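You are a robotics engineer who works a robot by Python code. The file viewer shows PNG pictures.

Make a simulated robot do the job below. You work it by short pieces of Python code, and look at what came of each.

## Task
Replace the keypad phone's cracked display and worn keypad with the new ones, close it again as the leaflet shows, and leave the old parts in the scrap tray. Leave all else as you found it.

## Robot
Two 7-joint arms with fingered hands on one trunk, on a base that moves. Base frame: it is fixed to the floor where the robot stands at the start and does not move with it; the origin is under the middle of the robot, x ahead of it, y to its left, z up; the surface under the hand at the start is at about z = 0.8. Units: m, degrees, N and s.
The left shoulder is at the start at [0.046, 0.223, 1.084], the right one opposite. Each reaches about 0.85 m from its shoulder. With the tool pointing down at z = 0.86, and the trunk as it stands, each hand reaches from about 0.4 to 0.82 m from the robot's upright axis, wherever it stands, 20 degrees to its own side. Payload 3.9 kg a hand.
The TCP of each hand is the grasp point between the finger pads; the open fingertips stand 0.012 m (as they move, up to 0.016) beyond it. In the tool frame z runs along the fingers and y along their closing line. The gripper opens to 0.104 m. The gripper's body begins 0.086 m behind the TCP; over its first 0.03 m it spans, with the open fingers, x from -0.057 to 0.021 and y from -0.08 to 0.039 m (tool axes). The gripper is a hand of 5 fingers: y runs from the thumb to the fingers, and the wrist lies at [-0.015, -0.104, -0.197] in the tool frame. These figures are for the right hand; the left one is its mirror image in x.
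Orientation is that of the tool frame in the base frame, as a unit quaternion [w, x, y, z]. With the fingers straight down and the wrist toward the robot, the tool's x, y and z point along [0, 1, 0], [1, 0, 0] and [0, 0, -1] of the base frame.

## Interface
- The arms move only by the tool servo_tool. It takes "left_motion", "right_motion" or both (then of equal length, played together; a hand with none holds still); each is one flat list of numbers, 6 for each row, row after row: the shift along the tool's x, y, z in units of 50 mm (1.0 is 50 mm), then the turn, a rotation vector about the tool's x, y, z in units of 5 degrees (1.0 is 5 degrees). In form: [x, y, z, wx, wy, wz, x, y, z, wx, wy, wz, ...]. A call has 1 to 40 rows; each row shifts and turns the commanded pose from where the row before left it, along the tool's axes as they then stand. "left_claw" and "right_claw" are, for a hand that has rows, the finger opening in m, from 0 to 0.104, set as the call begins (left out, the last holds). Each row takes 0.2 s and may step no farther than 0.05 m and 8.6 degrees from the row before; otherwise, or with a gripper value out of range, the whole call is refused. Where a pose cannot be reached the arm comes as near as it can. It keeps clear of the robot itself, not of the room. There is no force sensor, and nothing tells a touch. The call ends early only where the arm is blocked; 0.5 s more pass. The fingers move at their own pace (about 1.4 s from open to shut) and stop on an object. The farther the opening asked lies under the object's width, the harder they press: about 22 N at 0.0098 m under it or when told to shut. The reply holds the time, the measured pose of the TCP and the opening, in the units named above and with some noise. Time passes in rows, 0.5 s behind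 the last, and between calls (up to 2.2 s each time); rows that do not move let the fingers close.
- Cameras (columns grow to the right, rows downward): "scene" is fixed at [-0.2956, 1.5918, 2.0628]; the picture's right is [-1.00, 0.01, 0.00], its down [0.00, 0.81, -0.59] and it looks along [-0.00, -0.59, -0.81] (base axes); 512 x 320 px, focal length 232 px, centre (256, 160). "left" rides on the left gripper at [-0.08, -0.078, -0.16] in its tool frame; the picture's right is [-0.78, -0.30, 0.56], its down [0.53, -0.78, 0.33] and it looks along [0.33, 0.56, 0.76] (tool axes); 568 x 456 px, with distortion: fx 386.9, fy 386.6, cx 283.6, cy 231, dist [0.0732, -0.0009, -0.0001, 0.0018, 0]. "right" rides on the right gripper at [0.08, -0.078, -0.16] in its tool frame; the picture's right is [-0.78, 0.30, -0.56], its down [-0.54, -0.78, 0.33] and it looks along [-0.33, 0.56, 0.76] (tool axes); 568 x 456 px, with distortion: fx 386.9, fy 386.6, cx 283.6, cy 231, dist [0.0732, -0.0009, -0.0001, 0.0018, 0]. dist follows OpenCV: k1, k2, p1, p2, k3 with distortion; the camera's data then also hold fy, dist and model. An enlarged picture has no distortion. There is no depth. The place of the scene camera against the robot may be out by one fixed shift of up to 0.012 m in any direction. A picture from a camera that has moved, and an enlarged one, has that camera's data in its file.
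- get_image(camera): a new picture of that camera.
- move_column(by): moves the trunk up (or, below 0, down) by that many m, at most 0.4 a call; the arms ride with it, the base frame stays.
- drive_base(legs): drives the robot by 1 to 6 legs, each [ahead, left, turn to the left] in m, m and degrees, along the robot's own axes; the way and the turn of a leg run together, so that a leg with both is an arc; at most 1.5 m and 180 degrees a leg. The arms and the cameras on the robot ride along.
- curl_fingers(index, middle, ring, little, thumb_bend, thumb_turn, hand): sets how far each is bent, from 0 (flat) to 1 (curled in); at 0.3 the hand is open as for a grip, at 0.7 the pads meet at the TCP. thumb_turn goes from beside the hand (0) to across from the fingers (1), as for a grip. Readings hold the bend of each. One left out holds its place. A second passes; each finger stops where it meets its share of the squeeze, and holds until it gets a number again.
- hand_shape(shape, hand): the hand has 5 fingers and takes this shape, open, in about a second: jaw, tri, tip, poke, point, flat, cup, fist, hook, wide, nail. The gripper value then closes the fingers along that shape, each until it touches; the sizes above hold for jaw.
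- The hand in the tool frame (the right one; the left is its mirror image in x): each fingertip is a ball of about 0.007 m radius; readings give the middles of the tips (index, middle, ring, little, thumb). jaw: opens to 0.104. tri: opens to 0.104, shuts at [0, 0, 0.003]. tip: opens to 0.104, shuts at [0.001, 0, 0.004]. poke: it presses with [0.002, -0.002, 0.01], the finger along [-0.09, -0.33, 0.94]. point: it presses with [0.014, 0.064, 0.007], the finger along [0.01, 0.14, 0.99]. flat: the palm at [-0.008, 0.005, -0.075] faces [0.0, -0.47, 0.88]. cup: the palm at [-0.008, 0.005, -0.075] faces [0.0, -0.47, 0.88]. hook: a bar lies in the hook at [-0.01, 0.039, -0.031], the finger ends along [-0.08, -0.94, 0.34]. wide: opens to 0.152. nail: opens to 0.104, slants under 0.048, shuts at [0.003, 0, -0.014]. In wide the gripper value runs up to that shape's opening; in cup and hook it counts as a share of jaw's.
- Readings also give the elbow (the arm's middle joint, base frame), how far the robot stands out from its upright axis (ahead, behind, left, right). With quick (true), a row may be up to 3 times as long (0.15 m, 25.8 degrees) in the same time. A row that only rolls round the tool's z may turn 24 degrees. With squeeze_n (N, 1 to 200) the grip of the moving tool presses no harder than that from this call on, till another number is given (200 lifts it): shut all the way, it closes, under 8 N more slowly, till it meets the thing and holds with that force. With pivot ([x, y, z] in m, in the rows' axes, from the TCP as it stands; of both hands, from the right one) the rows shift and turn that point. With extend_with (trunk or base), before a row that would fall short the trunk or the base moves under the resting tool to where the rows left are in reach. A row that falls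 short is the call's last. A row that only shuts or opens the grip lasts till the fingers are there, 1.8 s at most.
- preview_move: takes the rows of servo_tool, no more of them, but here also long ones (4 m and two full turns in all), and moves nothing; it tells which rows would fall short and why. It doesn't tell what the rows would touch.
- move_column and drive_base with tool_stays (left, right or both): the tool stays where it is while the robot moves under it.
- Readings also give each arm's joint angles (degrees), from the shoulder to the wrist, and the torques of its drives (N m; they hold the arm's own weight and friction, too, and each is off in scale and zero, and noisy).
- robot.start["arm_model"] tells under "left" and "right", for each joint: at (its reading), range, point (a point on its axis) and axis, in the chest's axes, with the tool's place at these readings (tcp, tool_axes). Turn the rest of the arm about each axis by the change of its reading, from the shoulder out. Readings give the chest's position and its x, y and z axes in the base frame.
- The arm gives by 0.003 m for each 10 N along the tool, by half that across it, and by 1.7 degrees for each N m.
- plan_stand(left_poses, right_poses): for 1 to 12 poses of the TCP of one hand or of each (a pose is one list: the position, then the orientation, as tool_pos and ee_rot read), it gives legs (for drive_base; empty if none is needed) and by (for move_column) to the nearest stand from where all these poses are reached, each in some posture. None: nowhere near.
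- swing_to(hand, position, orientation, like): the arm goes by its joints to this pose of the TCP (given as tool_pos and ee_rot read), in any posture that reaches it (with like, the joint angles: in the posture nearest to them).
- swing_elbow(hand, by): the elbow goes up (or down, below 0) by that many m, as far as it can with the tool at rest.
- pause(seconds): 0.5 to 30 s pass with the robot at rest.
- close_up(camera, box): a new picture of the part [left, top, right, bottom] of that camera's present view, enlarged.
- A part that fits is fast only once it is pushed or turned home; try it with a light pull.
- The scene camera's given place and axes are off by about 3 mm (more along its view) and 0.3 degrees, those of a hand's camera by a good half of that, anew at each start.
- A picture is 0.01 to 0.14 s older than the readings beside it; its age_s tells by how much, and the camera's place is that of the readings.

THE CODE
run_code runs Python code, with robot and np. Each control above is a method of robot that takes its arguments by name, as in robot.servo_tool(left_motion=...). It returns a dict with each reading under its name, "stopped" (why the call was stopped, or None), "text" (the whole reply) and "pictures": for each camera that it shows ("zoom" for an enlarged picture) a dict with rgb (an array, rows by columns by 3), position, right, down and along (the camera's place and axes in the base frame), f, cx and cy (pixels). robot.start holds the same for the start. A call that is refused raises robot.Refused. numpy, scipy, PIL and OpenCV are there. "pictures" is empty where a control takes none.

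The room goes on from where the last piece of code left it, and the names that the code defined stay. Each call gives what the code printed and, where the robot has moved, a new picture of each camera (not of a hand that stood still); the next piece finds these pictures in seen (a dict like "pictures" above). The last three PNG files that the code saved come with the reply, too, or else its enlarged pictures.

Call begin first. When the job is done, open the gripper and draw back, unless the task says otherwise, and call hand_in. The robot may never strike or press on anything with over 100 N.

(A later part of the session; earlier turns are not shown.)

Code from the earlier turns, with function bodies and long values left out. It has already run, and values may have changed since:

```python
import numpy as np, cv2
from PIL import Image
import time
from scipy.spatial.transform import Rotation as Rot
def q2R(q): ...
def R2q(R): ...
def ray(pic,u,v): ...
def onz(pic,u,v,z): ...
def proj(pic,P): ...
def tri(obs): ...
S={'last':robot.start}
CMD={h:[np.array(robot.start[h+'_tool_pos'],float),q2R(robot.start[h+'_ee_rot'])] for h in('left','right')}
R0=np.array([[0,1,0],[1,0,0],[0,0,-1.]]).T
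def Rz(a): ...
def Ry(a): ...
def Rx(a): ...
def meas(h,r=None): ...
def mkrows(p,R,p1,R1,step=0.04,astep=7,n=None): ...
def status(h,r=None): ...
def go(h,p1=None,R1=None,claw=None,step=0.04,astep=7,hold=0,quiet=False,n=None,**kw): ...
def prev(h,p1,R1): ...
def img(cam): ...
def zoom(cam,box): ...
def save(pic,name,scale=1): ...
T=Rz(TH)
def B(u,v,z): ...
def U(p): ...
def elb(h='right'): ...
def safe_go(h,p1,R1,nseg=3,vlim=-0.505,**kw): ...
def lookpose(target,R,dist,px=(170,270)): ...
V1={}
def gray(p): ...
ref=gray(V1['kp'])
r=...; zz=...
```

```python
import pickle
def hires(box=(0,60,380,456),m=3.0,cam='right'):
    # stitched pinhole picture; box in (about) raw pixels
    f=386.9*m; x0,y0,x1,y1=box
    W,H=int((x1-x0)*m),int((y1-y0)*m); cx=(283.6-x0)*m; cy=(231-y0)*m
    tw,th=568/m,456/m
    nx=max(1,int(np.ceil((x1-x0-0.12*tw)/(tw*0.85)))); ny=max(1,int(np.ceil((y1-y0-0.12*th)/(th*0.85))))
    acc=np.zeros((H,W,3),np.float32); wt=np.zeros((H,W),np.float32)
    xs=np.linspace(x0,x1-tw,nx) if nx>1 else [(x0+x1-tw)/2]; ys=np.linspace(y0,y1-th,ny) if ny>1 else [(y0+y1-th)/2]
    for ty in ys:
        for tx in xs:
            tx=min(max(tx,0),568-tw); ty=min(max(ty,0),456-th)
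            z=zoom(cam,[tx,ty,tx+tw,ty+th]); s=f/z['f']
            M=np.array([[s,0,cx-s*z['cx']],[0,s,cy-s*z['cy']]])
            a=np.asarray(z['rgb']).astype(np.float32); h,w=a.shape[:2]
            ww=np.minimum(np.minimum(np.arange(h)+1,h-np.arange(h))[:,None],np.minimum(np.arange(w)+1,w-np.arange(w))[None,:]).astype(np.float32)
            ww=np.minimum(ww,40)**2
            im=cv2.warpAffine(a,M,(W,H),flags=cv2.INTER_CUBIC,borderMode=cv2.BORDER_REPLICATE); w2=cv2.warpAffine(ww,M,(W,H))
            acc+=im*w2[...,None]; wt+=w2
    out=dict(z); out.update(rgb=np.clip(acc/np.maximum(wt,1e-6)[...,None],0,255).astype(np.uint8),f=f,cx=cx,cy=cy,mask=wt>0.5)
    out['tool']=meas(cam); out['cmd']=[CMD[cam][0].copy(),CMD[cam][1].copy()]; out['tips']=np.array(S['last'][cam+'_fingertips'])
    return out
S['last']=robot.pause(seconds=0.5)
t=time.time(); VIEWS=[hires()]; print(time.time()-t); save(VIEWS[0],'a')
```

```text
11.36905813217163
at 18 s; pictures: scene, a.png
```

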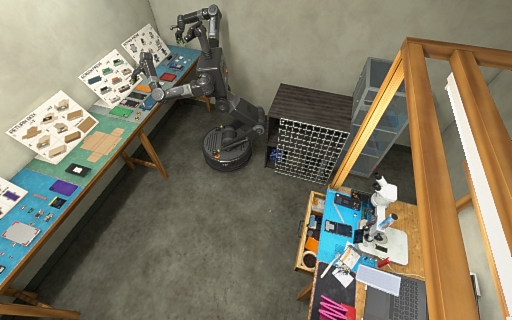

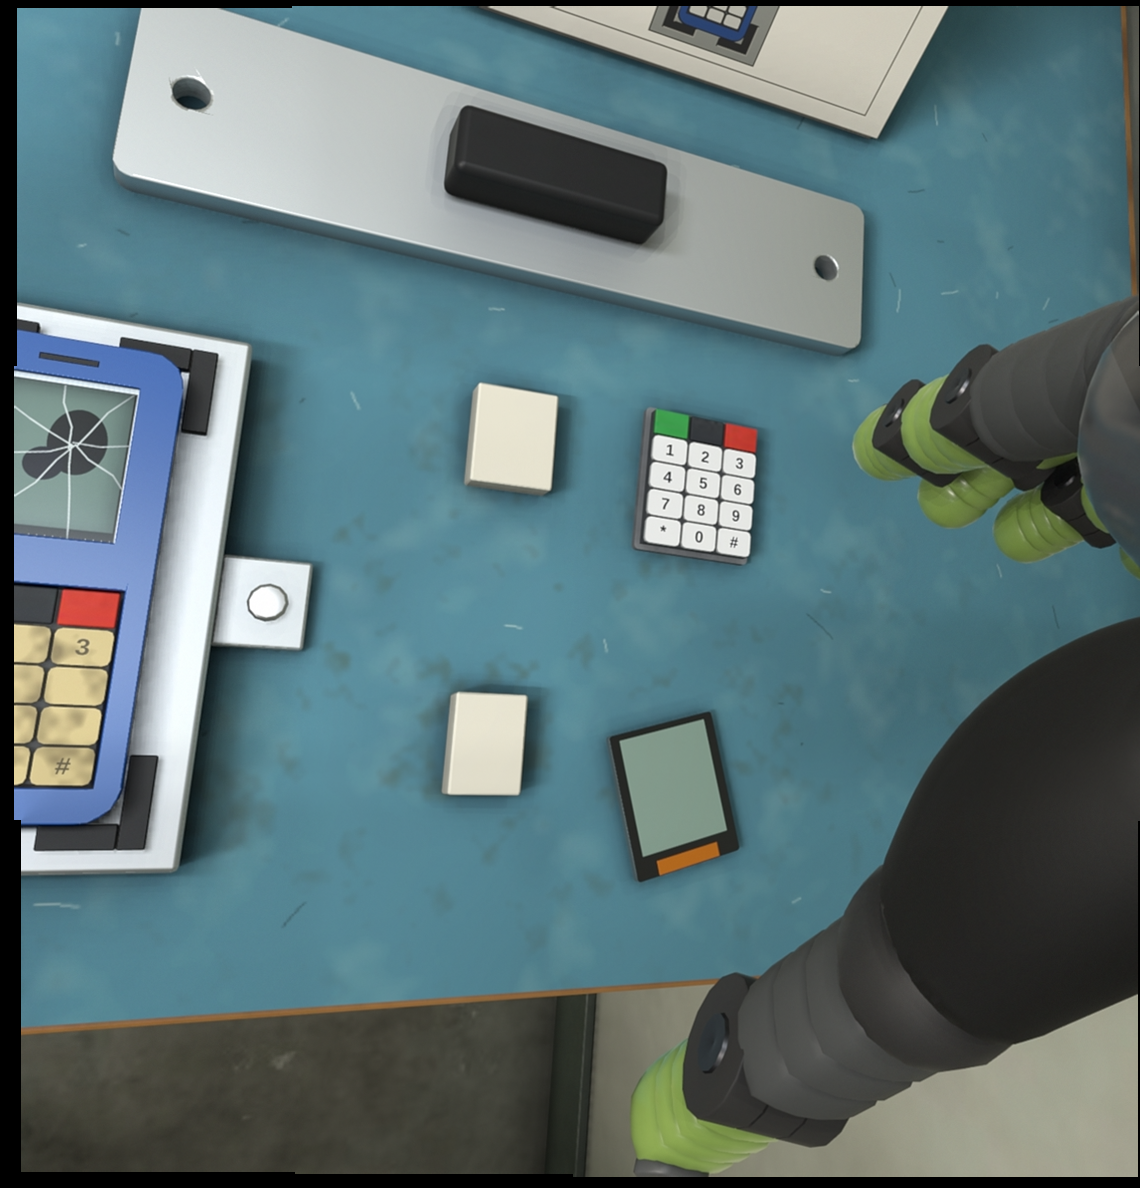

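```python
def view(target,R,dist,px=(170,270),nseg=3,**kw):
    pt=lookpose(target,R,dist,px); print('tool at',U(pt).round(3))
    r=safe_go('right',pt,R,nseg=nseg)
    S['last']=robot.pause(seconds=0.5)
    v=hires(**kw); VIEWS.append(v); print(len(VIEWS)-1,S['last']['right_joint angles']); return v
save(view(B(0.58,-0.32,0.81),T@Rz(-25)@Ry(10)@R0,0.34),'a')
save(view(B(0.58,-0.32,0.81),T@Rz(0)@R0,0.34),'b')
save(view(B(0.58,-0.32,0.81),T@Rz(-60)@R0,0.34,nseg=5),'c')
```

```text
tool at [ 0.548 -0.338  0.968]
  elbow [ 0.195 -0.46   1.26 ]
  elbow [ 0.204 -0.45   1.275]
right pos [ 0.4098 -0.4933  0.9705] err mm [-1.9  1.9  2.9] rot err [0.03 0.2  0.2 ] gap 0.1038 stopped None
  elbow [ 0.216 -0.443  1.28 ]
1 [7.9, 127.3, -11.8, 110.0, 97.6, -55.7, 65.2]
tool at [ 0.532 -0.35   0.961]
  elbow [ 0.197 -0.454  1.269]
  elbow [ 0.178 -0.467  1.256]
right pos [ 0.3912 -0.4992  0.9633] err mm [-1.1  1.9  1.8] rot err [-0.04  0.25 -0.04] gap 0.1038 stopped None
  elbow [ 0.157 -0.474  1.249]
2 [29.6, 123.1, -31.3, 118.0, 90.6, -41.4, 41.6]
tool at [ 0.53  -0.293  0.961]
  elbow [ 0.173 -0.462  1.265]
  elbow [ 0.195 -0.452  1.277]
  elbow [ 0.214 -0.434  1.291]
  elbow [ 0.24  -0.411  1.294]
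right pos [ 0.4074 -0.4459  0.9634] err mm [-1.5  0.9  1.9] rot err [-0.23 -0.02  0.19] gap 0.1038 stopped None
  elbow [ 0.266 -0.391  1.297]
3 [-7.6, 133.8, 6.1, 119.3, 88.0, -76.6, 120.8]
at 30 s; pictures: scene, right, a.png, b.png, c.png
```

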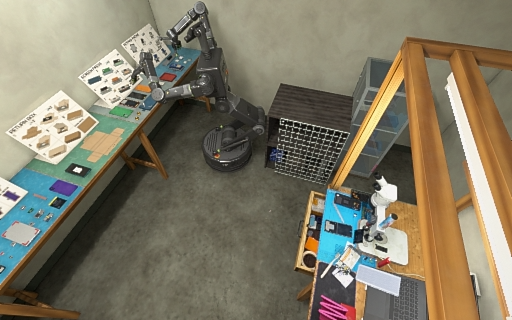

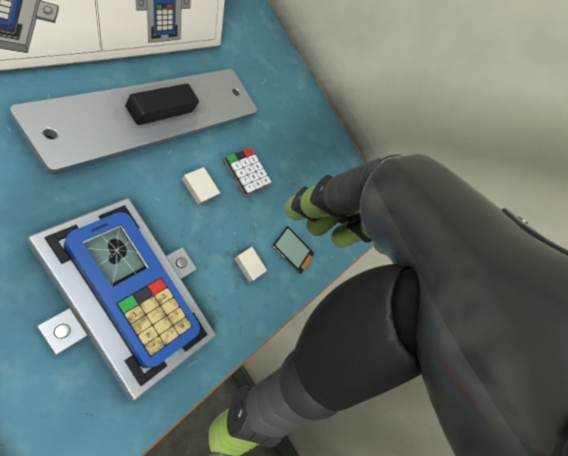

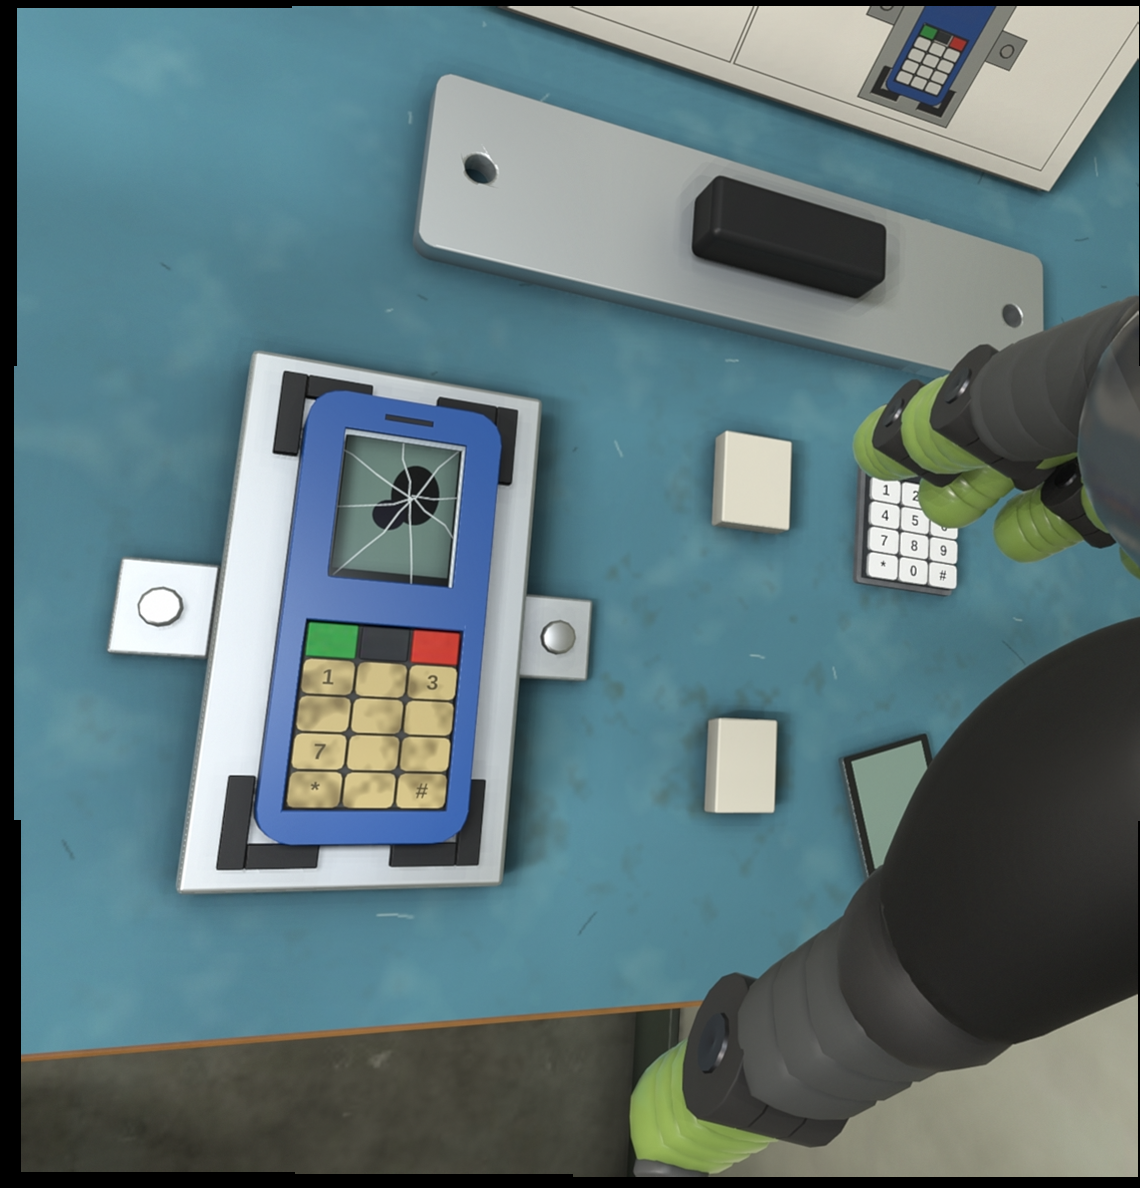

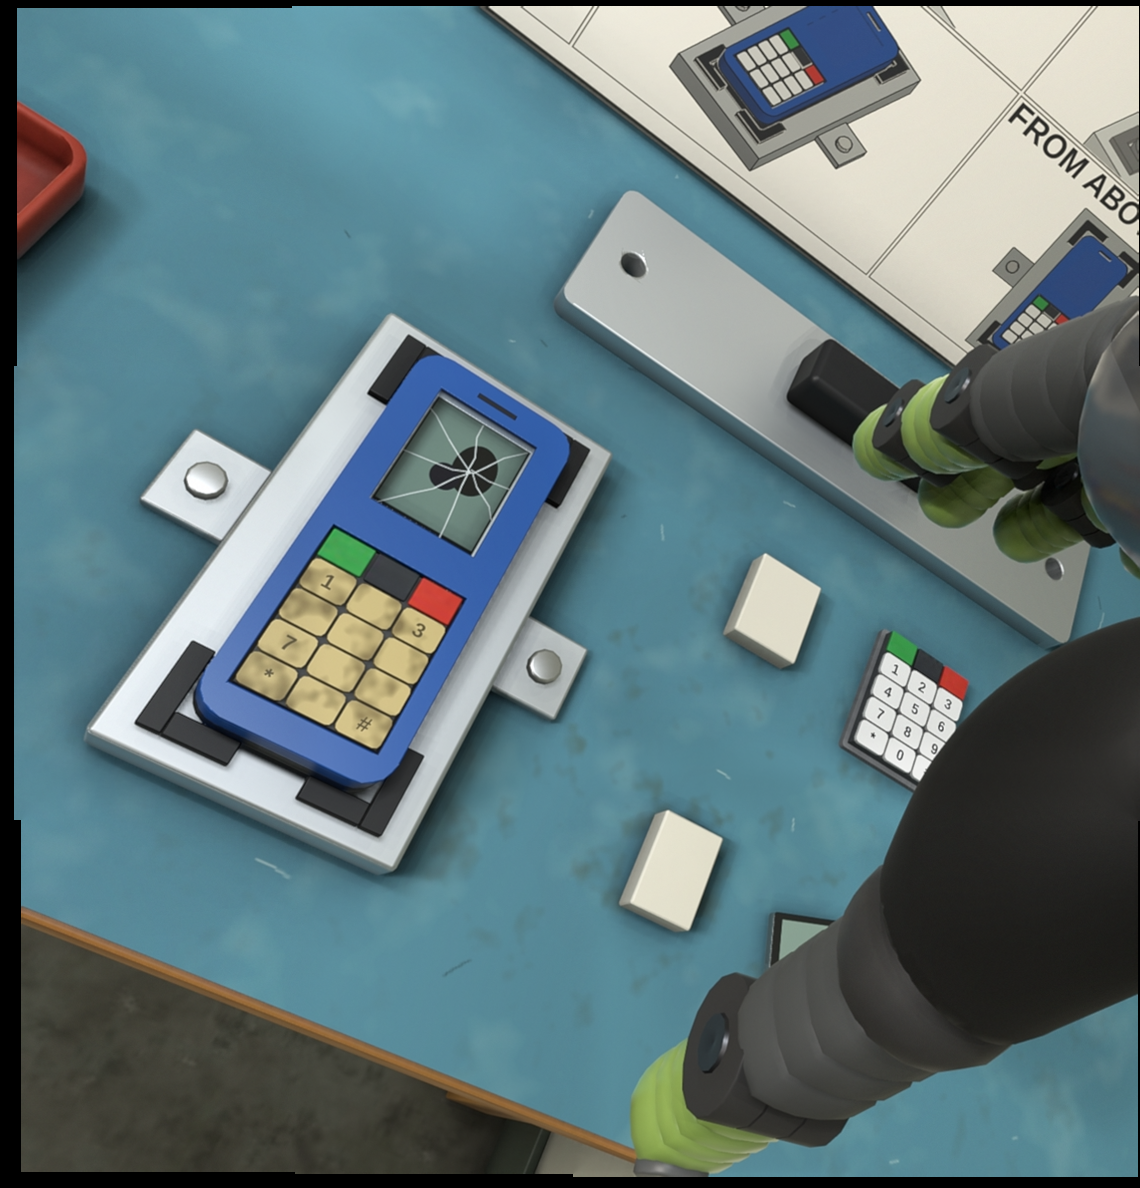

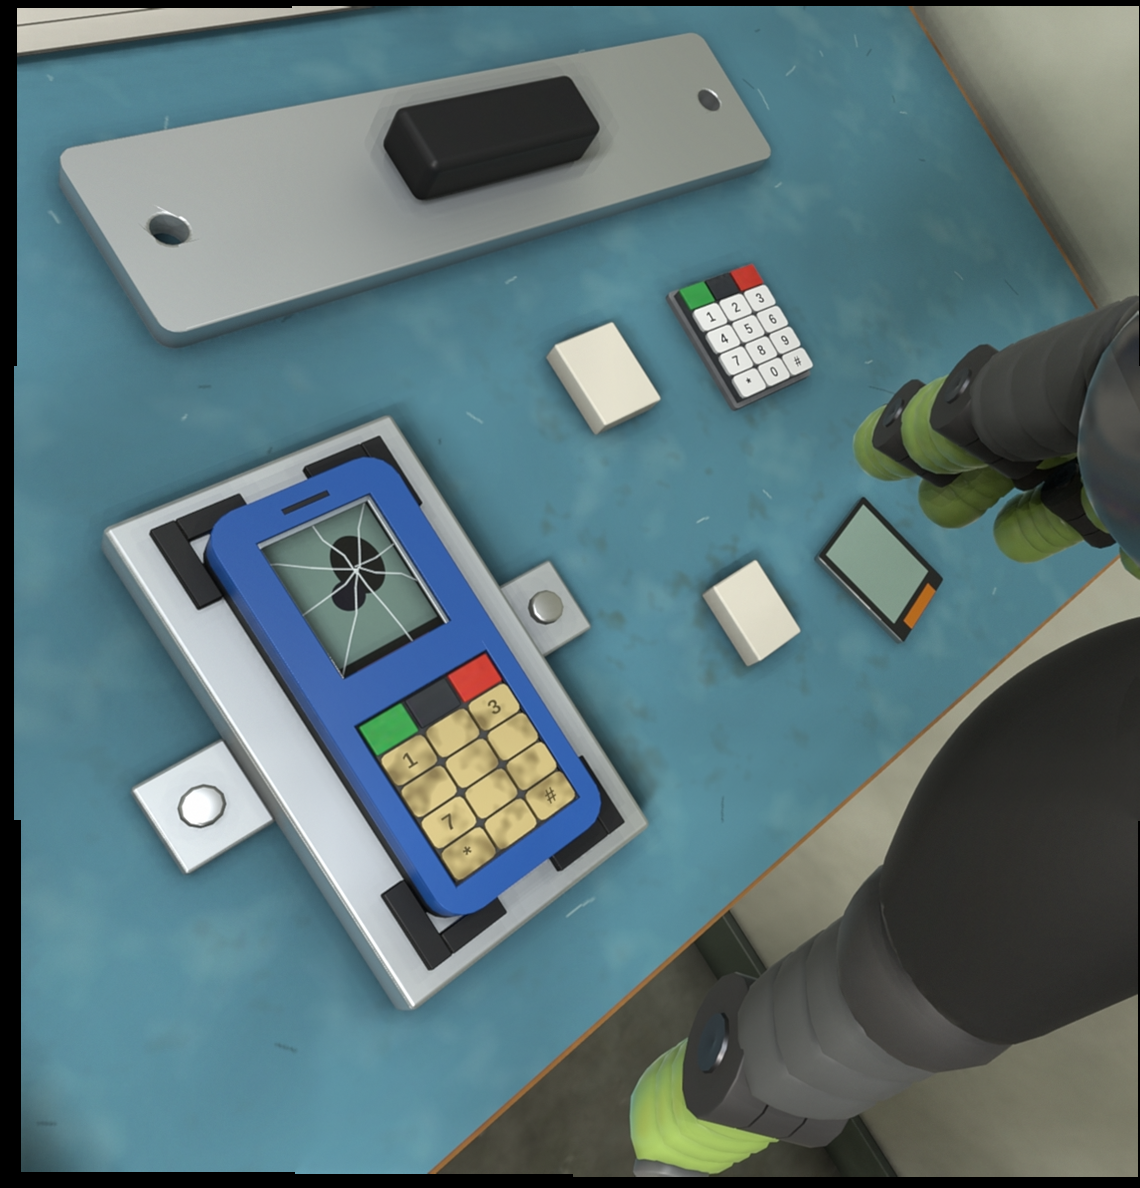

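```python
Rt=T@Rz(-90)@R0
prev('right',lookpose(B(0.58,-0.32,0.81),Rt,0.34),Rt)
save(view(B(0.58,-0.32,0.81),Rt,0.34),'a')
Rt=T@Rz(-45)@Ry(-25)@R0
prev('right',lookpose(B(0.58,-0.32,0.81),Rt,0.34),Rt)
```

```text
every row is in reach
right fingertips at the last pose, as now bent (base frame): [[0.42, -0.488, 0.96], [0.404, -0.484, 0.959], [0.388, -0.478, 0.963], [0.374, -0.472, 0.982], [0.452, -0.375, 0.961]]
tool at [ 0.55  -0.272  0.961]
  elbow [ 0.289 -0.387  1.285]
  elbow [ 0.309 -0.376  1.281]
right pos [ 0.4334 -0.4324  0.9622] err mm [-1.4  0.6  0.7] rot err [-0.23  0.04 -0.04] gap 0.1038 stopped None
  elbow [ 0.325 -0.353  1.28 ]
4 [-25.8, 137.9, 21.1, 102.8, 101.7, -92.4, 141.0]
every row is in reach
right fingertips at the last pose, as now bent (base frame): [[0.401, -0.449, 0.95], [0.386, -0.457, 0.95], [0.37, -0.463, 0.953], [0.352, -0.461, 0.97], [0.348, -0.356, 0.902]]
at 33 s; pictures: scene, right, a.png
```

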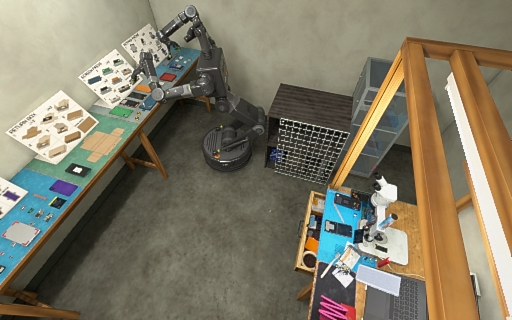

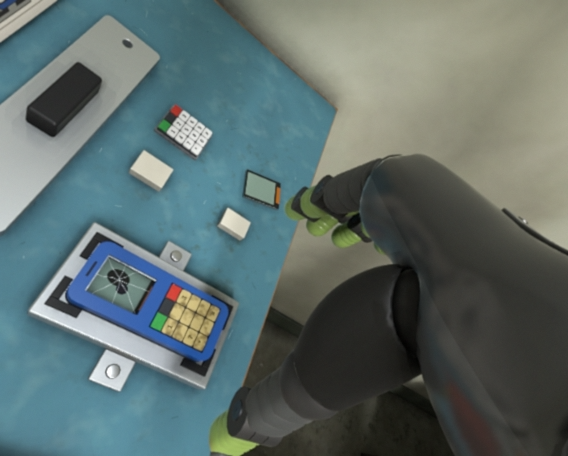

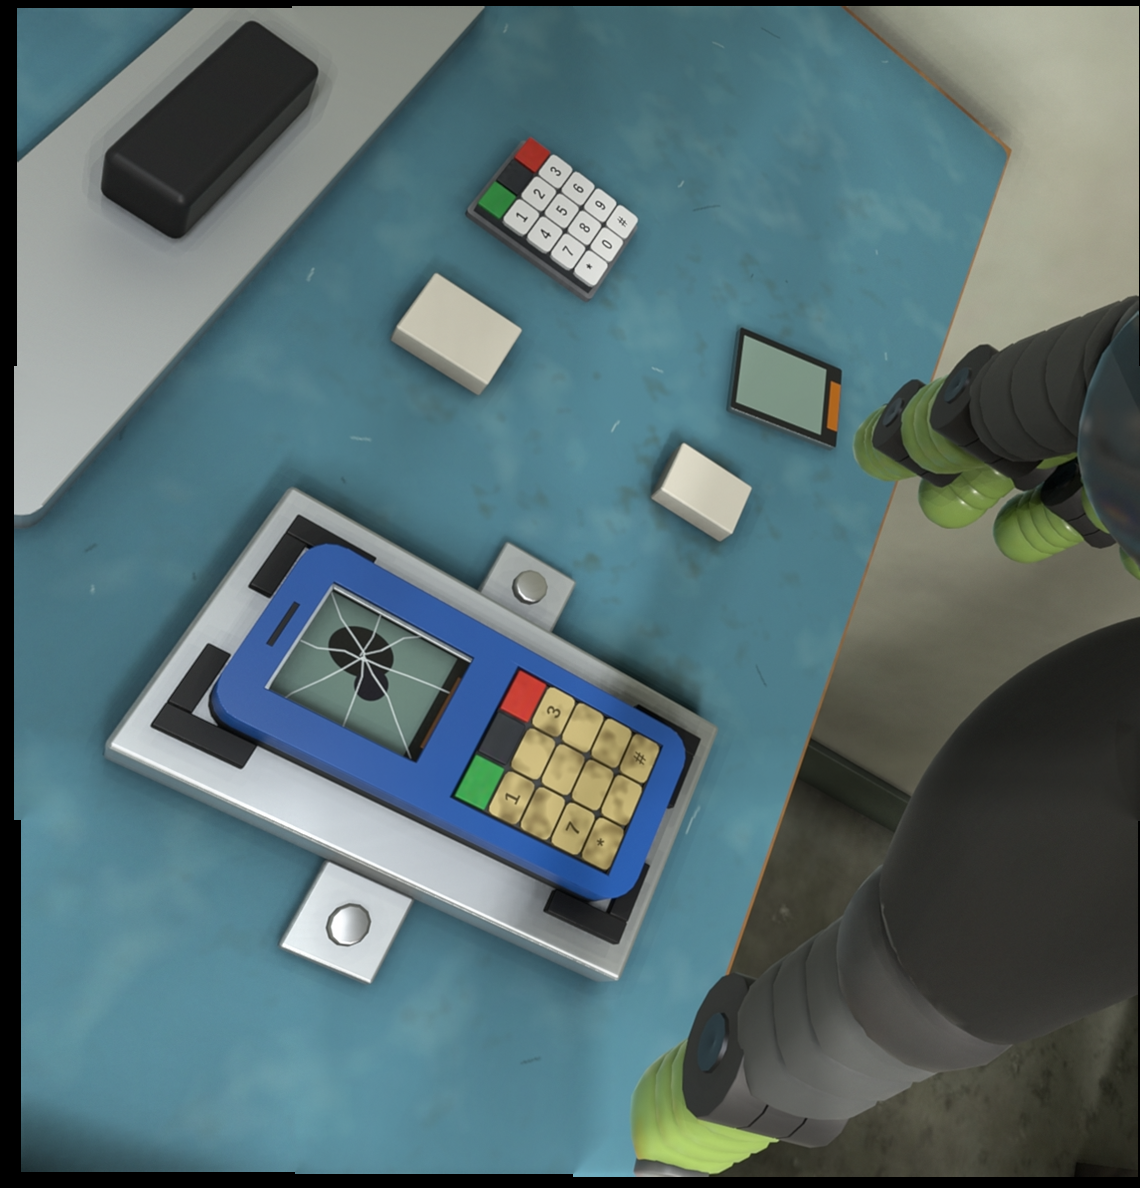

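```python
save(view(B(0.58,-0.32,0.81),T@Rz(-45)@Ry(-25)@R0,0.34,nseg=4),'a')
zz=zoom('right',[50,190,240,380]); save(zz,'b',2)
save(view(B(0.58,-0.32,0.81),T@Rz(-20)@Rx(15)@Ry(-15)@R0,0.36,nseg=4),'c')
```

```text
tool at [ 0.483 -0.265  0.927]
  elbow [ 0.322 -0.361  1.28 ]
  elbow [ 0.316 -0.37   1.28 ]
  elbow [ 0.319 -0.366  1.28 ]
right pos [ 0.372  -0.4032  0.9292] err mm [-1.   1.8  2.3] rot err [-0.16  0.1  -0.16] gap 0.1038 stopped None
  elbow [ 0.324 -0.372  1.267]
5 [-25.6, 134.0, 16.8, 143.9, 56.0, -98.4, 148.3]
tool at [ 0.466 -0.347  0.948]
  elbow [ 0.324 -0.372  1.267]
  elbow [ 0.32  -0.372  1.269]
  elbow [ 0.321 -0.376  1.267]
right pos [ 0.3739 -0.4066  0.9287] err mm [ 43.   71.1 -18.8] rot err [-16.69   5.74 -25.19] gap 0.1038 stopped None
  elbow [ 0.318 -0.379  1.266]
6 [-23.8, 132.6, 15.4, 143.9, 54.7, -97.1, 146.1]
at 39 s; pictures: scene, right, a.png, b.png, c.png
```

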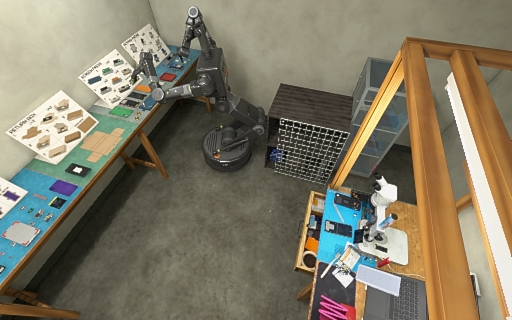

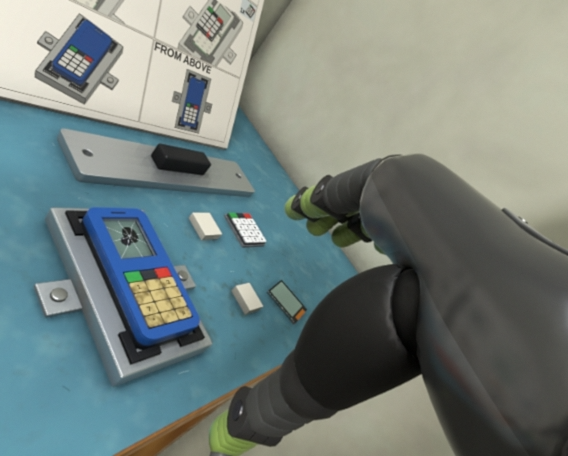

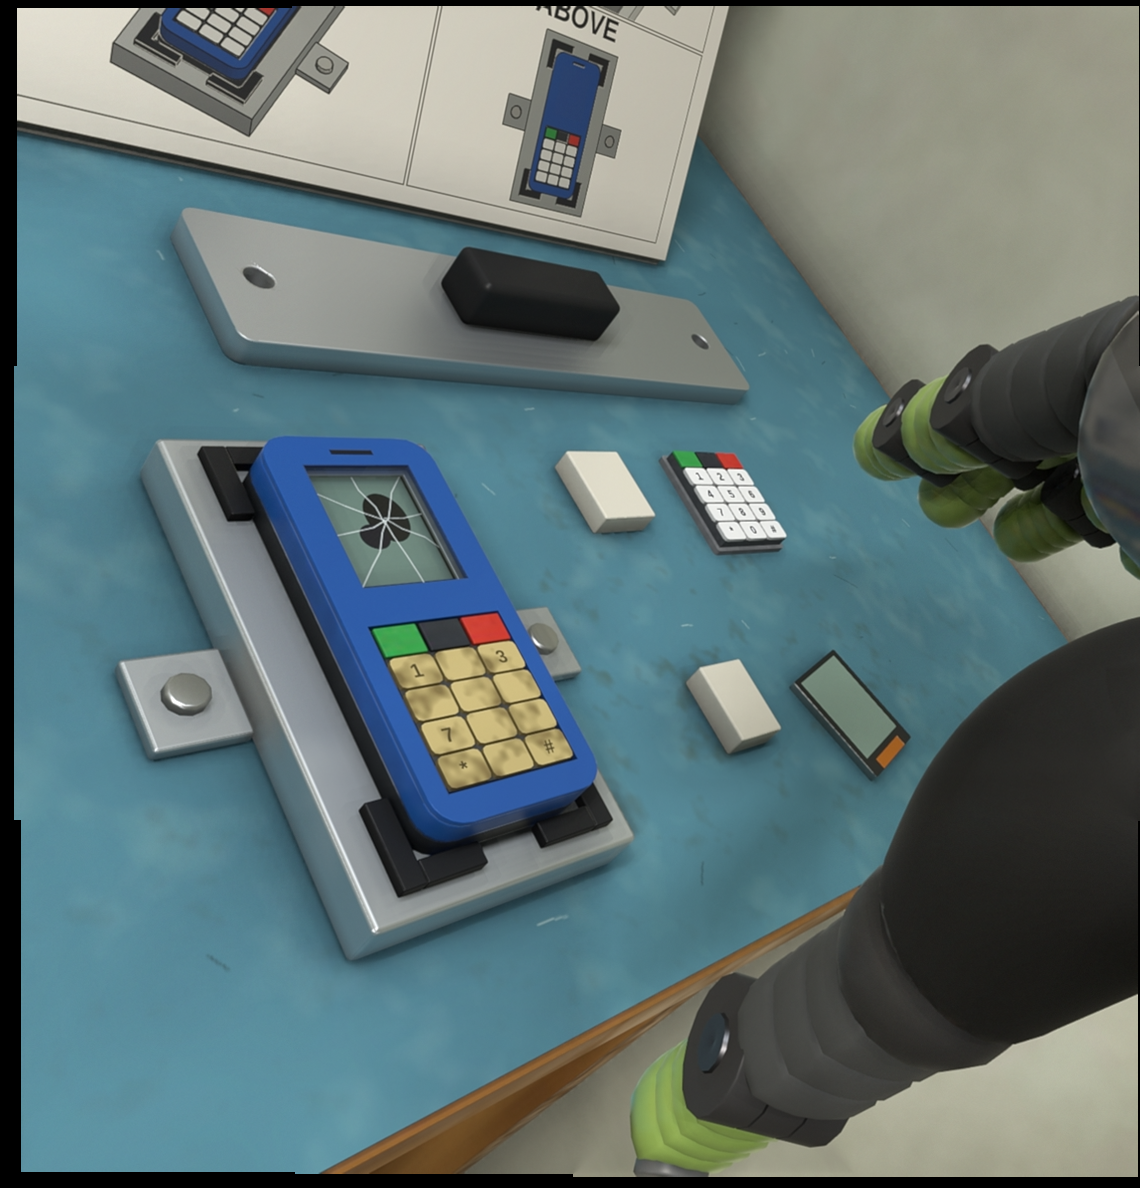

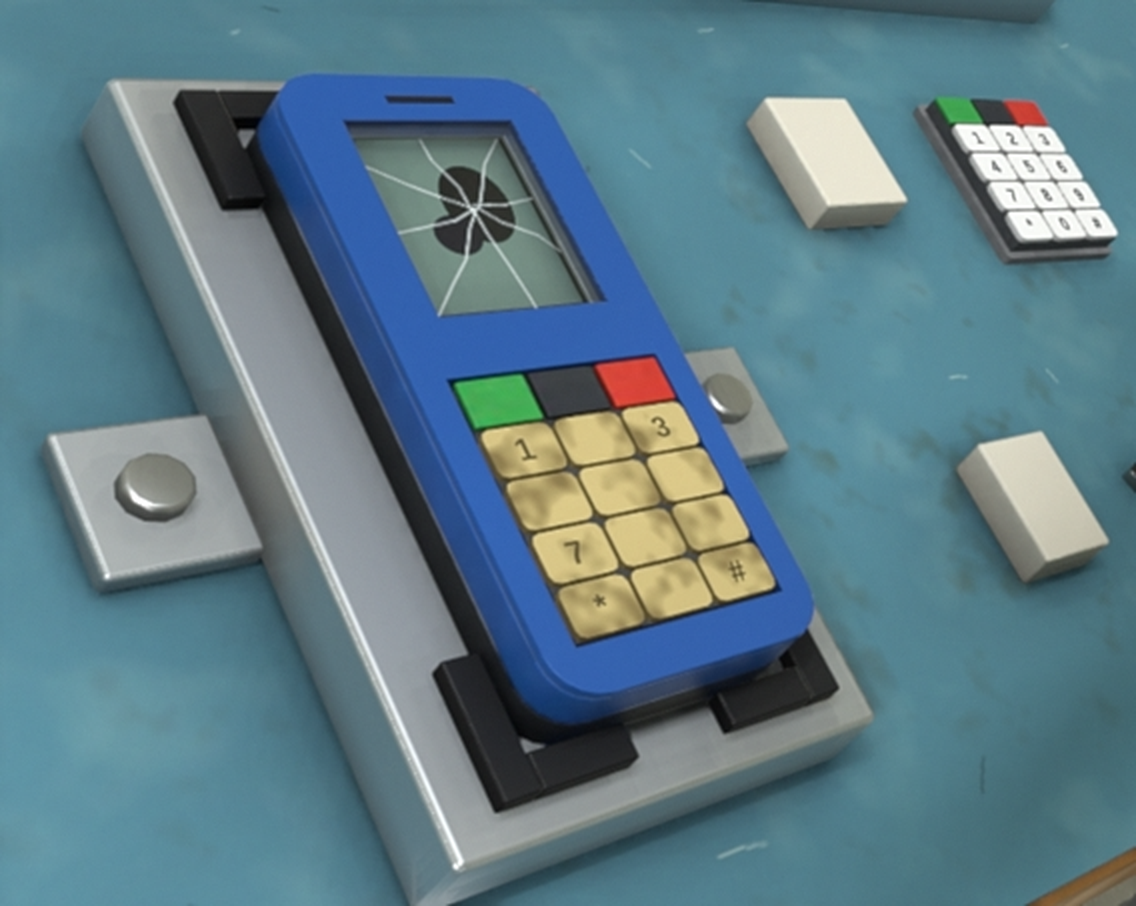

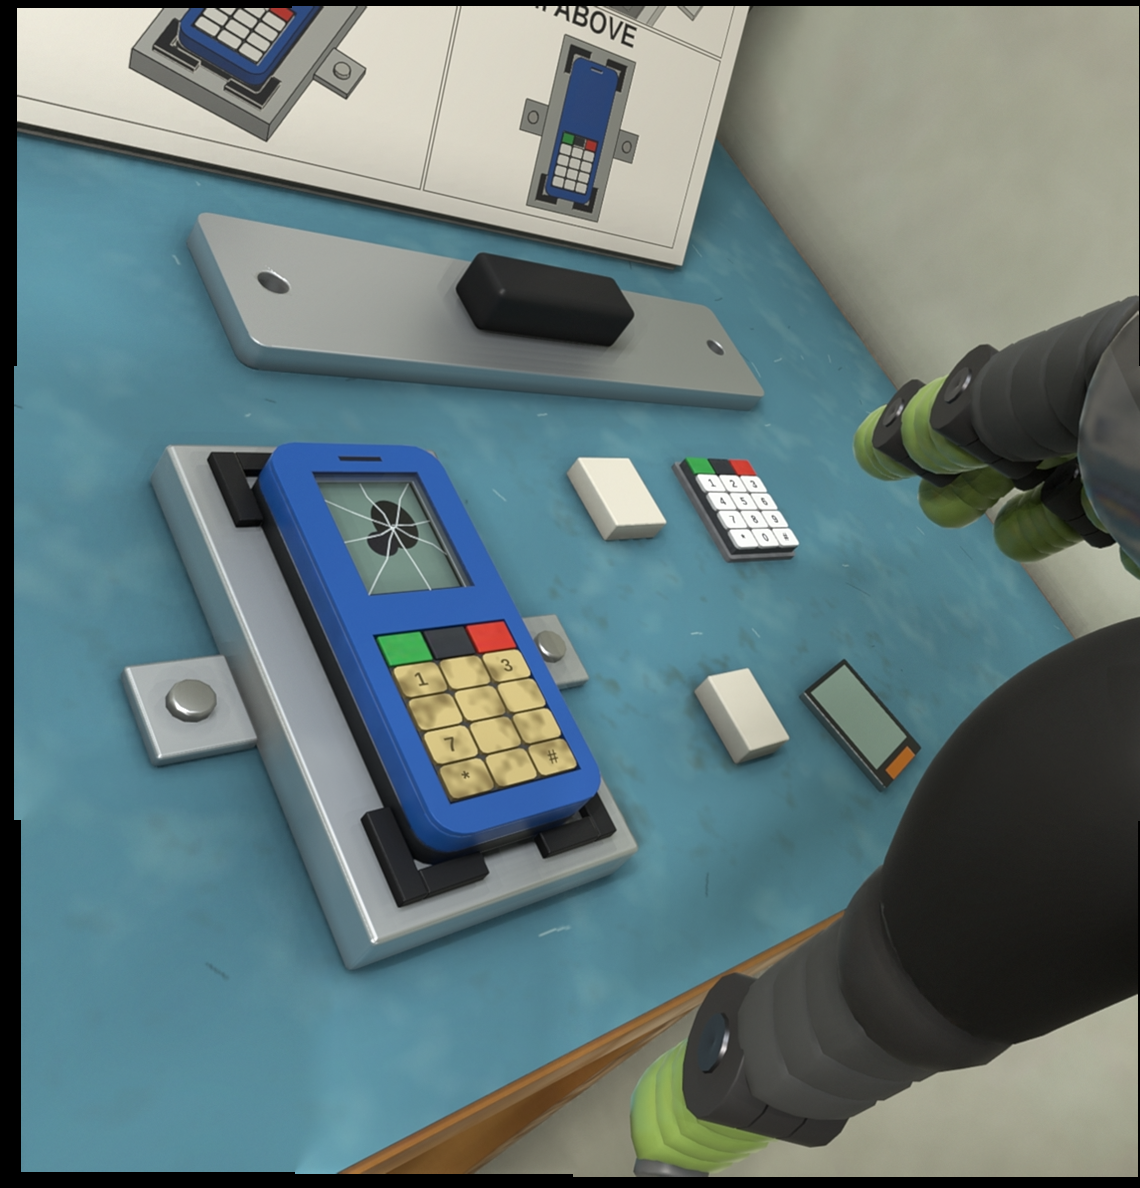

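```python
CMD['right']=list(meas('right'))
r=go('right',B(0.52,-0.28,0.96),T@Rz(-45)@Ry(-10)@R0)
print(r['text']); print(r.keys())
```

```text
right pos [ 0.4021 -0.4313  0.9612] err mm [-1.4 -0.1  1.2] rot err [ 0.23 -0.07  0.07] gap 0.1038 stopped None
clock: 40.4
left_tool_pos: [0.5828, -0.0051, 0.9757]
left_ee_rot: [-0.001, 0.707, 0.707, 0.0]
left_finger_gap: 0.1035
left_shape: jaw
left_bend: [0.3, 0.3, 0.3, 0.3, 0.3, 0.97]
left_fingertips: [[-0.0065, 0.0581, 0.0027], [0.0105, 0.0592, 0.0048], [0.0279, 0.0599, 0.0001], [0.0434, 0.0571, -0.0192], [-0.0005, -0.0591, 0.0019]]
left_joint angles: [84.2, 7.4, -54.8, 86.0, 36.9, -103.7, 55.4]
left_joint torques: [21.19, -1.33, 2.06, 1.8, -0.74, 0.38, -0.07]
left_elbow: [0.3684, 0.2524, 1.0199]
right_tool_pos: [0.4021, -0.4313, 0.9612]
right_ee_rot: [0.083, 0.97, 0.228, 0.021]
right_finger_gap: 0.1038
right_shape: jaw
right_bend: [0.3, 0.3, 0.3, 0.3, 0.3, 0.97]
right_fingertips: [[0.0064, 0.0575, 0.0035], [-0.0108, 0.059, 0.0048], [-0.0271, 0.0591, 0.0004], [-0.0423, 0.0573, -0.0183], [0.0002, -0.0596, 0.0025]]
right_joint angles: [-7.9, 123.4, 12.6, 130.6, 68.2, -85.5, 119.3]
right_joint torques: [6.99, 9.0, 6.91, -2.23, -0.73, -0.77, 0.12]
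right_elbow: [0.1121, -0.4922, 1.2564]
right joints allow a turn about the tool's z of: [80.0, -270.0]
trunk travel left (down, up): [-0.205, 0.187]
robot x, y, heading: [0.0023, -0.0011, -0.0]
stands out: [0.659, 0.413, 0.32, 0.577]
chest position: [0.0087, -0.0023, 1.087]
chest axes: [[0.9919, 0.0002, -0.127], [0.0, 1.0, 0.0017], [0.127, -0.0016, 0.9919]]
dict_keys(['stopped', 'text', 'clock', 'left_tool_pos', 'left_ee_rot', 'left_finger_gap', 'left_shape', 'left_bend', 'left_fingertips', 'left_joint angles', 'left_joint torques', 'left_elbow', 'right_tool_pos', 'right_ee_rot', 'right_finger_gap', 'right_shape', 'right_bend', 'right_fingertips', 'right_joint angles', 'right_joint torques', 'right_elbow', "right joints allow a turn about the tool's z of", 'trunk travel left (down, up)', 'robot x, y, heading', 'stands out', 'chest position', 'chest axes', 'pictures'])
at 40 s; pictures: scene, right
```

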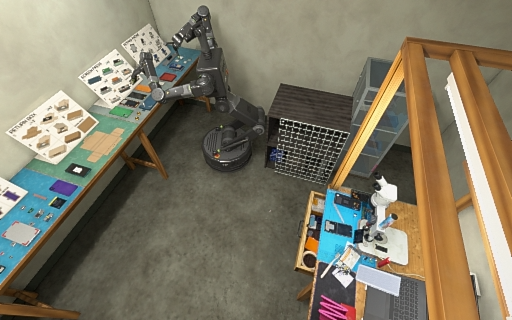

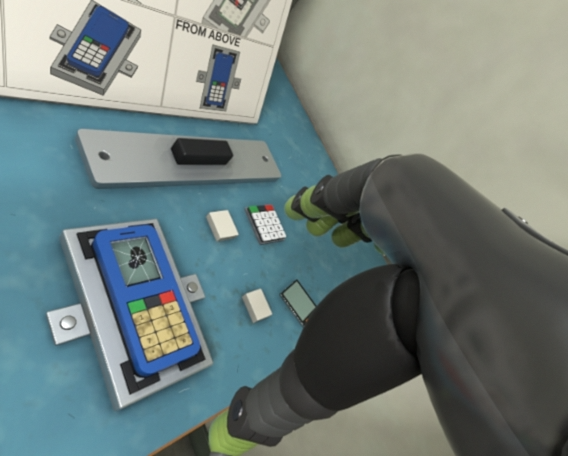

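```python
VIEWS[6]['cmd']=list(VIEWS[6]['tool'])
S['last']=robot.pause(seconds=0.5); VIEWS.append(hires())
from scipy.optimize import least_squares
from scipy.sparse import lil_matrix
def bench(p):
    q=dict(p)
    for k in('position','right','down','along'): q[k]=T.T@np.array(p[k])
    M=np.stack([q['right'],q['down'],q['along']],1); u_,_,vt=np.linalg.svd(M); M=u_@vt
    q['right'],q['down'],q['along']=M.T
    return q
def camR(p): return np.stack([p['right'],p['down'],p['along']],1)
def setcam(p,pos,R):
    q=dict(p); q['position']=np.array(pos); q['right'],q['down'],q['along']=R.T; return q
def ortho(p,z,u0,u1,v0,v1,res,src=None):
    # picture: up = +u, left = +v
    us=np.arange(u1,u0,-res); vs=np.arange(v1,v0,-res)
    UU,VV=np.meshgrid(us,vs,indexing='ij'); P=np.stack([UU.ravel(),VV.ravel(),np.full(UU.size,z)],1)
    xy=proj(p,P).astype(np.float32).reshape(len(us),len(vs),2)
    return cv2.remap(p['rgb'] if src is None else src,xy[...,0],xy[...,1],cv2.INTER_CUBIC if src is None else cv2.INTER_LINEAR),xy
HANDPOLY=np.array([(1140,280),(960,330),(835,420),(850,490),(915,545),(1000,580),(1080,610),(930,700),(870,820),(820,920),(700,970),(615,1090),(620,1190),(1140,1190)])
def handmask(p):
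    m=p['mask'].astype(np.uint8)*255; m=cv2.erode(m,np.ones((15,15),np.uint8)); cv2.fillPoly(m,[HANDPOLY],0); return m
sift=cv2.SIFT_create(contrastThreshold=0.012,edgeThreshold=12)
def feats(p,mask,z=0.81,reg=(0.46,0.76,-0.58,-0.16),res=0.00025):
    o,xy=ortho(p,z,*reg,res); m,_=ortho(p,z,*reg,res,src=mask)
    g=cv2.cvtColor(o,cv2.COLOR_RGB2GRAY); g=cv2.createCLAHE(3.0,(8,8)).apply(g)
    m=cv2.erode((m>250).astype(np.uint8),np.ones((9,9),np.uint8))
    kp=sift.detect(g,m)
    seenk=set(); k2=[]
    for k in kp:
        key=(round(k.pt[0],1),round(k.pt[1],1))
        if key in seenk or k.size>30: continue
        seenk.add(key); k.angle=0; k2.append(k)
    kp,d=sift.compute(g,k2)
    pts=np.array([k.pt for k in kp]); P=np.stack([reg[1]-pts[:,1]*res,reg[3]-pts[:,0]*res,np.full(len(pts),z)],1)
    d=np.sqrt(d/np.maximum(d.sum(1,keepdims=True),1e-6))
    return dict(px=proj(p,P),P=P,d=d)
BV=[bench(v) for v in VIEWS]
FT=[feats(v,handmask(v)) for v in BV]
print([len(f['px']) for f in FT])
def rays(p,px):
    d=np.stack([(px[:,0]-p['cx'])/p['f'],(px[:,1]-p['cy'])/p['f'],np.ones(len(px))],1)@camR(p).T
    return d/np.linalg.norm(d,axis=1,keepdims=True)
def match(i,j):
    a,b=FT[i],FT[j]; D=2-2*a['d']@b['d'].T
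    far=np.linalg.norm(a['P'][:,None,:2]-b['P'][None,:,:2],axis=2)>0.03
    da,db=rays(BV[i],a['px']),rays(BV[j],b['px']); t=BV[j]['position']-BV[i]['position']
    n=np.cross(da,t); n/=np.linalg.norm(n,axis=1,keepdims=True)
    epi=np.abs(n@db.T)*0.35>0.004
    D[far|epi]=9
    k=D.argmin(1); ds=np.partition(D,1,axis=1)[:,:2]; back=D.argmin(0)
    ok=(ds[:,0]<0.22)&(ds[:,0]<0.55*ds[:,1])&(back[k]==np.arange(len(k)))
    return np.stack([np.where(ok)[0],k[ok]],1)
M={}
for i in range(len(BV)):
    for j in range(i+1,len(BV)): M[i,j]=match(i,j)
print({k:len(v) for k,v in M.items()})
```

```text
[2443, 2174, 2128, 2741, 2569, 2870, 2942, 2668]
{(0, 1): 491, (0, 2): 413, (0, 3): 547, (0, 4): 482, (0, 5): 379, (0, 6): 336, (0, 7): 447, (1, 2): 524, (1, 3): 622, (1, 4): 513, (1, 5): 432, (1, 6): 430, (1, 7): 573, (2, 3): 539, (2, 4): 438, (2, 5): 401, (2, 6): 426, (2, 7): 562, (3, 4): 722, (3, 5): 531, (3, 6): 534, (3, 7): 758, (4, 5): 482, (4, 6): 466, (4, 7): 561, (5, 6): 1113, (5, 7): 729, (6, 7): 712}
at 41 s; pictures: scene, 176_zoom.png, 177_zoom.png, 178_zoom.png
```

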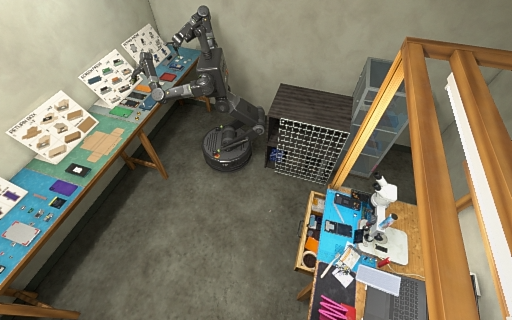

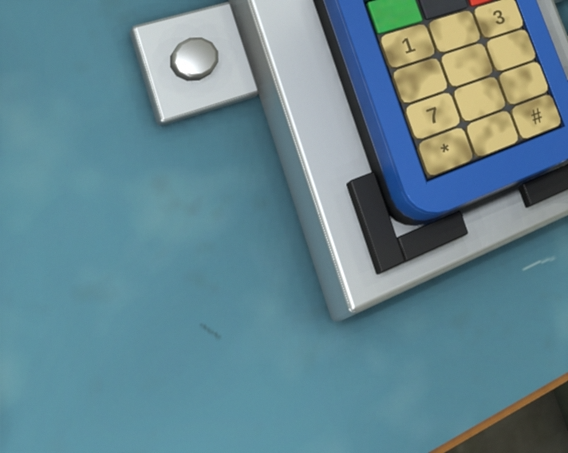

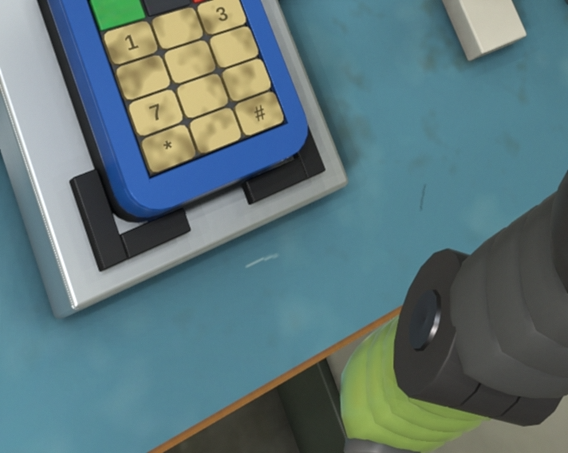

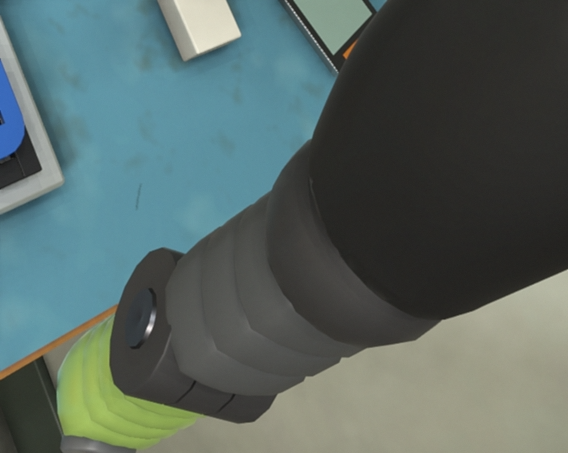

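```python
import scipy.sparse as sp, scipy.sparse.linalg as spl
def tracks(M,minlen=3):
    par={}
    def find(a):
        while par.setdefault(a,a)!=a: par[a]=par[par[a]]; a=par[a]
        return a
    for (i,j),m in M.items():
        for a,b in m: par[find((i,a))]=find((j,b))
    G={}
    for k in list(par): G.setdefault(find(k),[]).append(k)
    return [g for g in G.values() if len(g)>=minlen and len({i for i,_ in g})==len(g)]
def skew(v):
    v=np.atleast_2d(v); K=np.zeros((len(v),3,3)); K[:,0,1]=-v[:,2];K[:,0,2]=v[:,1];K[:,1,0]=v[:,2];K[:,1,2]=-v[:,0];K[:,2,0]=-v[:,1];K[:,2,1]=v[:,0]; return K
def BA(BV,FT,TR,iters=14):
    nc=len(BV); pos=np.array([p['position'] for p in BV]); Rs=np.array([camR(p) for p in BV]); pos0,Rs0=pos.copy(),Rs.copy()
    ci=np.array([i for g in TR for i,_ in g]); pi=np.array([k for k,g in enumerate(TR) for _ in g])
    ob=np.array([(FT[i]['px'][a]-[BV[i]['cx'],BV[i]['cy']])/BV[i]['f'] for g in TR for i,a in g])
    X=np.array([tri([(BV[i],*FT[i]['px'][a]) for i,a in g])[0] for g in TR]); he=np.zeros(6); F=1160.
    for it in range(iters):
        c=np.einsum('nji,nj->ni',Rs[ci],X[pi]-pos[ci]); e=(c[:,:2]/c[:,2:]-ob)*F; en=np.linalg.norm(e,axis=1)
        sc=max(0.6,6/1.7**it); w=1/np.sqrt(1+(en/sc)**2)/0.6
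        Jc=np.zeros((len(c),2,3)); Jc[:,0,0]=Jc[:,1,1]=F/c[:,2]; Jc[:,:,2]=-F*c[:,:2]/c[:,2:]**2
        JX=np.einsum('nab,ncb->nac',Jc,Rs[ci]); Jr=Jc@skew(c)
        blk=np.concatenate([-JX,Jr,JX],2)*w[:,None,None]
        cols=np.concatenate([ci[:,None]*6+np.arange(6),6*nc+6+pi[:,None]*3+np.arange(3)],1)
        n=6*nc+6+3*len(X)
        J=sp.csr_matrix((blk.ravel(),(np.repeat(np.arange(2*len(c)),9),np.repeat(cols,2,0).ravel())),shape=(2*len(c),n)); res=(e*w[:,None]).ravel()
        Jp=np.zeros((6*nc+6,6*nc+6)); rp=np.zeros(6*nc+6); sp_,sr=0.0005,np.radians(0.1)
        for i in range(nc):
            rp[6*i:6*i+3]=(pos[i]-pos0[i]-Rs0[i]@he[:3])/sp_; Jp[6*i:6*i+3,6*i:6*i+3]=np.eye(3)/sp_; Jp[6*i:6*i+3,6*nc:6*nc+3]=-Rs0[i]/sp_
            rp[6*i+3:6*i+6]=(Rot.from_matrix(Rs0[i].T@Rs[i]).as_rotvec()-he[3:])/sr; Jp[6*i+3:6*i+6,6*i+3:6*i+6]=np.eye(3)/sr; Jp[6*i+3:6*i+6,6*nc+3:]=-np.eye(3)/sr
        sh=np.r_[[0.002]*3,[np.radians(0.25)]*3]; rp[-6:]=he/sh; Jp[-6:,-6:]=np.diag(1/sh)
        J=sp.vstack([J,sp.hstack([sp.csr_matrix(Jp),sp.csr_matrix((len(Jp),3*len(X)))])]).tocsc(); res=np.r_[res,rp]
        H=(J.T@J+sp.eye(n)*1e-3).tocsc(); dx=-spl.spsolve(H,J.T@res)
        for i in range(nc): pos[i]+=dx[6*i:6*i+3]; Rs[i]=Rs[i]@Rot.from_rotvec(dx[6*i+3:6*i+6]).as_matrix()
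        he+=dx[6*nc:6*nc+6]; X+=dx[6*nc+6:].reshape(-1,3)
    print('median px',np.median(en),'he mm',he[:3]*1000,'deg',np.degrees(he[3:]))
    print('prior res mm/deg'); print(np.round(rp[:-6].reshape(-1,6)*[.5,.5,.5,.1,.1,.1],2))
    perr=np.zeros(len(X)); np.maximum.at(perr,pi,en)
    return [setcam(BV[i],pos[i],Rs[i]) for i in range(nc)],X,he,perr
TR=tracks(M); print(len(TR))
t=time.time(); CV,X,HE,perr=BA(BV,FT,TR); print(time.time()-t)
good=perr<1.5; Xg=X[good]; print(good.sum())
h,e=np.histogram(Xg[:,2],bins=np.arange(0.79,0.84,0.001)); print([(round(a,3),b) for a,b in zip(e,h) if b>2])
z0=e[h.argmax()]+0.0005; m=np.abs(Xg[:,2]-z0)<0.0015
for _ in range(4):
    A=np.c_[Xg[m,:2]-[0.58,-0.35],np.ones(m.sum())]; co=np.linalg.lstsq(A,Xg[m,2],rcond=None)[0]
    rr=Xg[:,2]-np.c_[Xg[:,:2]-[0.58,-0.35],np.ones(len(Xg))]@co; m=np.abs(rr)<0.0007
print(co,np.degrees(co[:2]),m.sum(),rr[m].std())
Image.fromarray(ortho(CV[1],0.8,0.46,0.76,-0.58,-0.16,0.0004)[0]).save('a.png')
```

```text
1385
median px 0.26436637869664287 he mm [-0.44055434  0.38254995  3.09421912] deg [-0.11812658  0.09955152  0.05576814]
prior res mm/deg
[[-0.26 -0.8   0.   -0.06  0.   -0.06]
 [-0.05  0.38 -0.18  0.03  0.05  0.12]
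 [ 0.13  0.44  0.05  0.05  0.03 -0.05]
 [-0.17  0.11 -1.1  -0.07 -0.03 -0.02]
 [ 0.59  0.29  0.01  0.03 -0.07  0.02]
 [-0.67 -0.27  0.86 -0.03  0.01  0.02]
 [ 0.61 -0.16 -0.15  0.02 -0.02 -0.03]
 [-0.19  0.01  0.51  0.01  0.03  0.02]]
1.1697003841400146
876
[(np.float64(0.799), np.int64(3)), (np.float64(0.8), np.int64(89)), (np.float64(0.801), np.int64(257)), (np.float64(0.802), np.int64(14)), (np.float64(0.803), np.int64(5)), (np.float64(0.804), np.int64(21)), (np.float64(0.805), np.int64(6)), (np.float64(0.806), np.int64(8)), (np.float64(0.807), np.int64(12)), (np.float64(0.808), np.int64(76)), (np.float64(0.809), np.int64(62)), (np.float64(0.81), np.int64(8)), (np.float64(0.811), np.int64(11)), (np.float64(0.816), np.int64(3)), (np.float64(0.817), np.int64(3)), (np.float64(0.825), np.int64(68)), (np.float64(0.826), np.int64(3)), (np.float64(0.829), np.int64(212)), (np.float64(0.83), np.int64(3))]
[ 0.00231324 -0.00191956  0.8010781 ] [ 0.1325388  -0.10998287] 348 0.00021353437961883808
at 41 s; pictures: a.png
```

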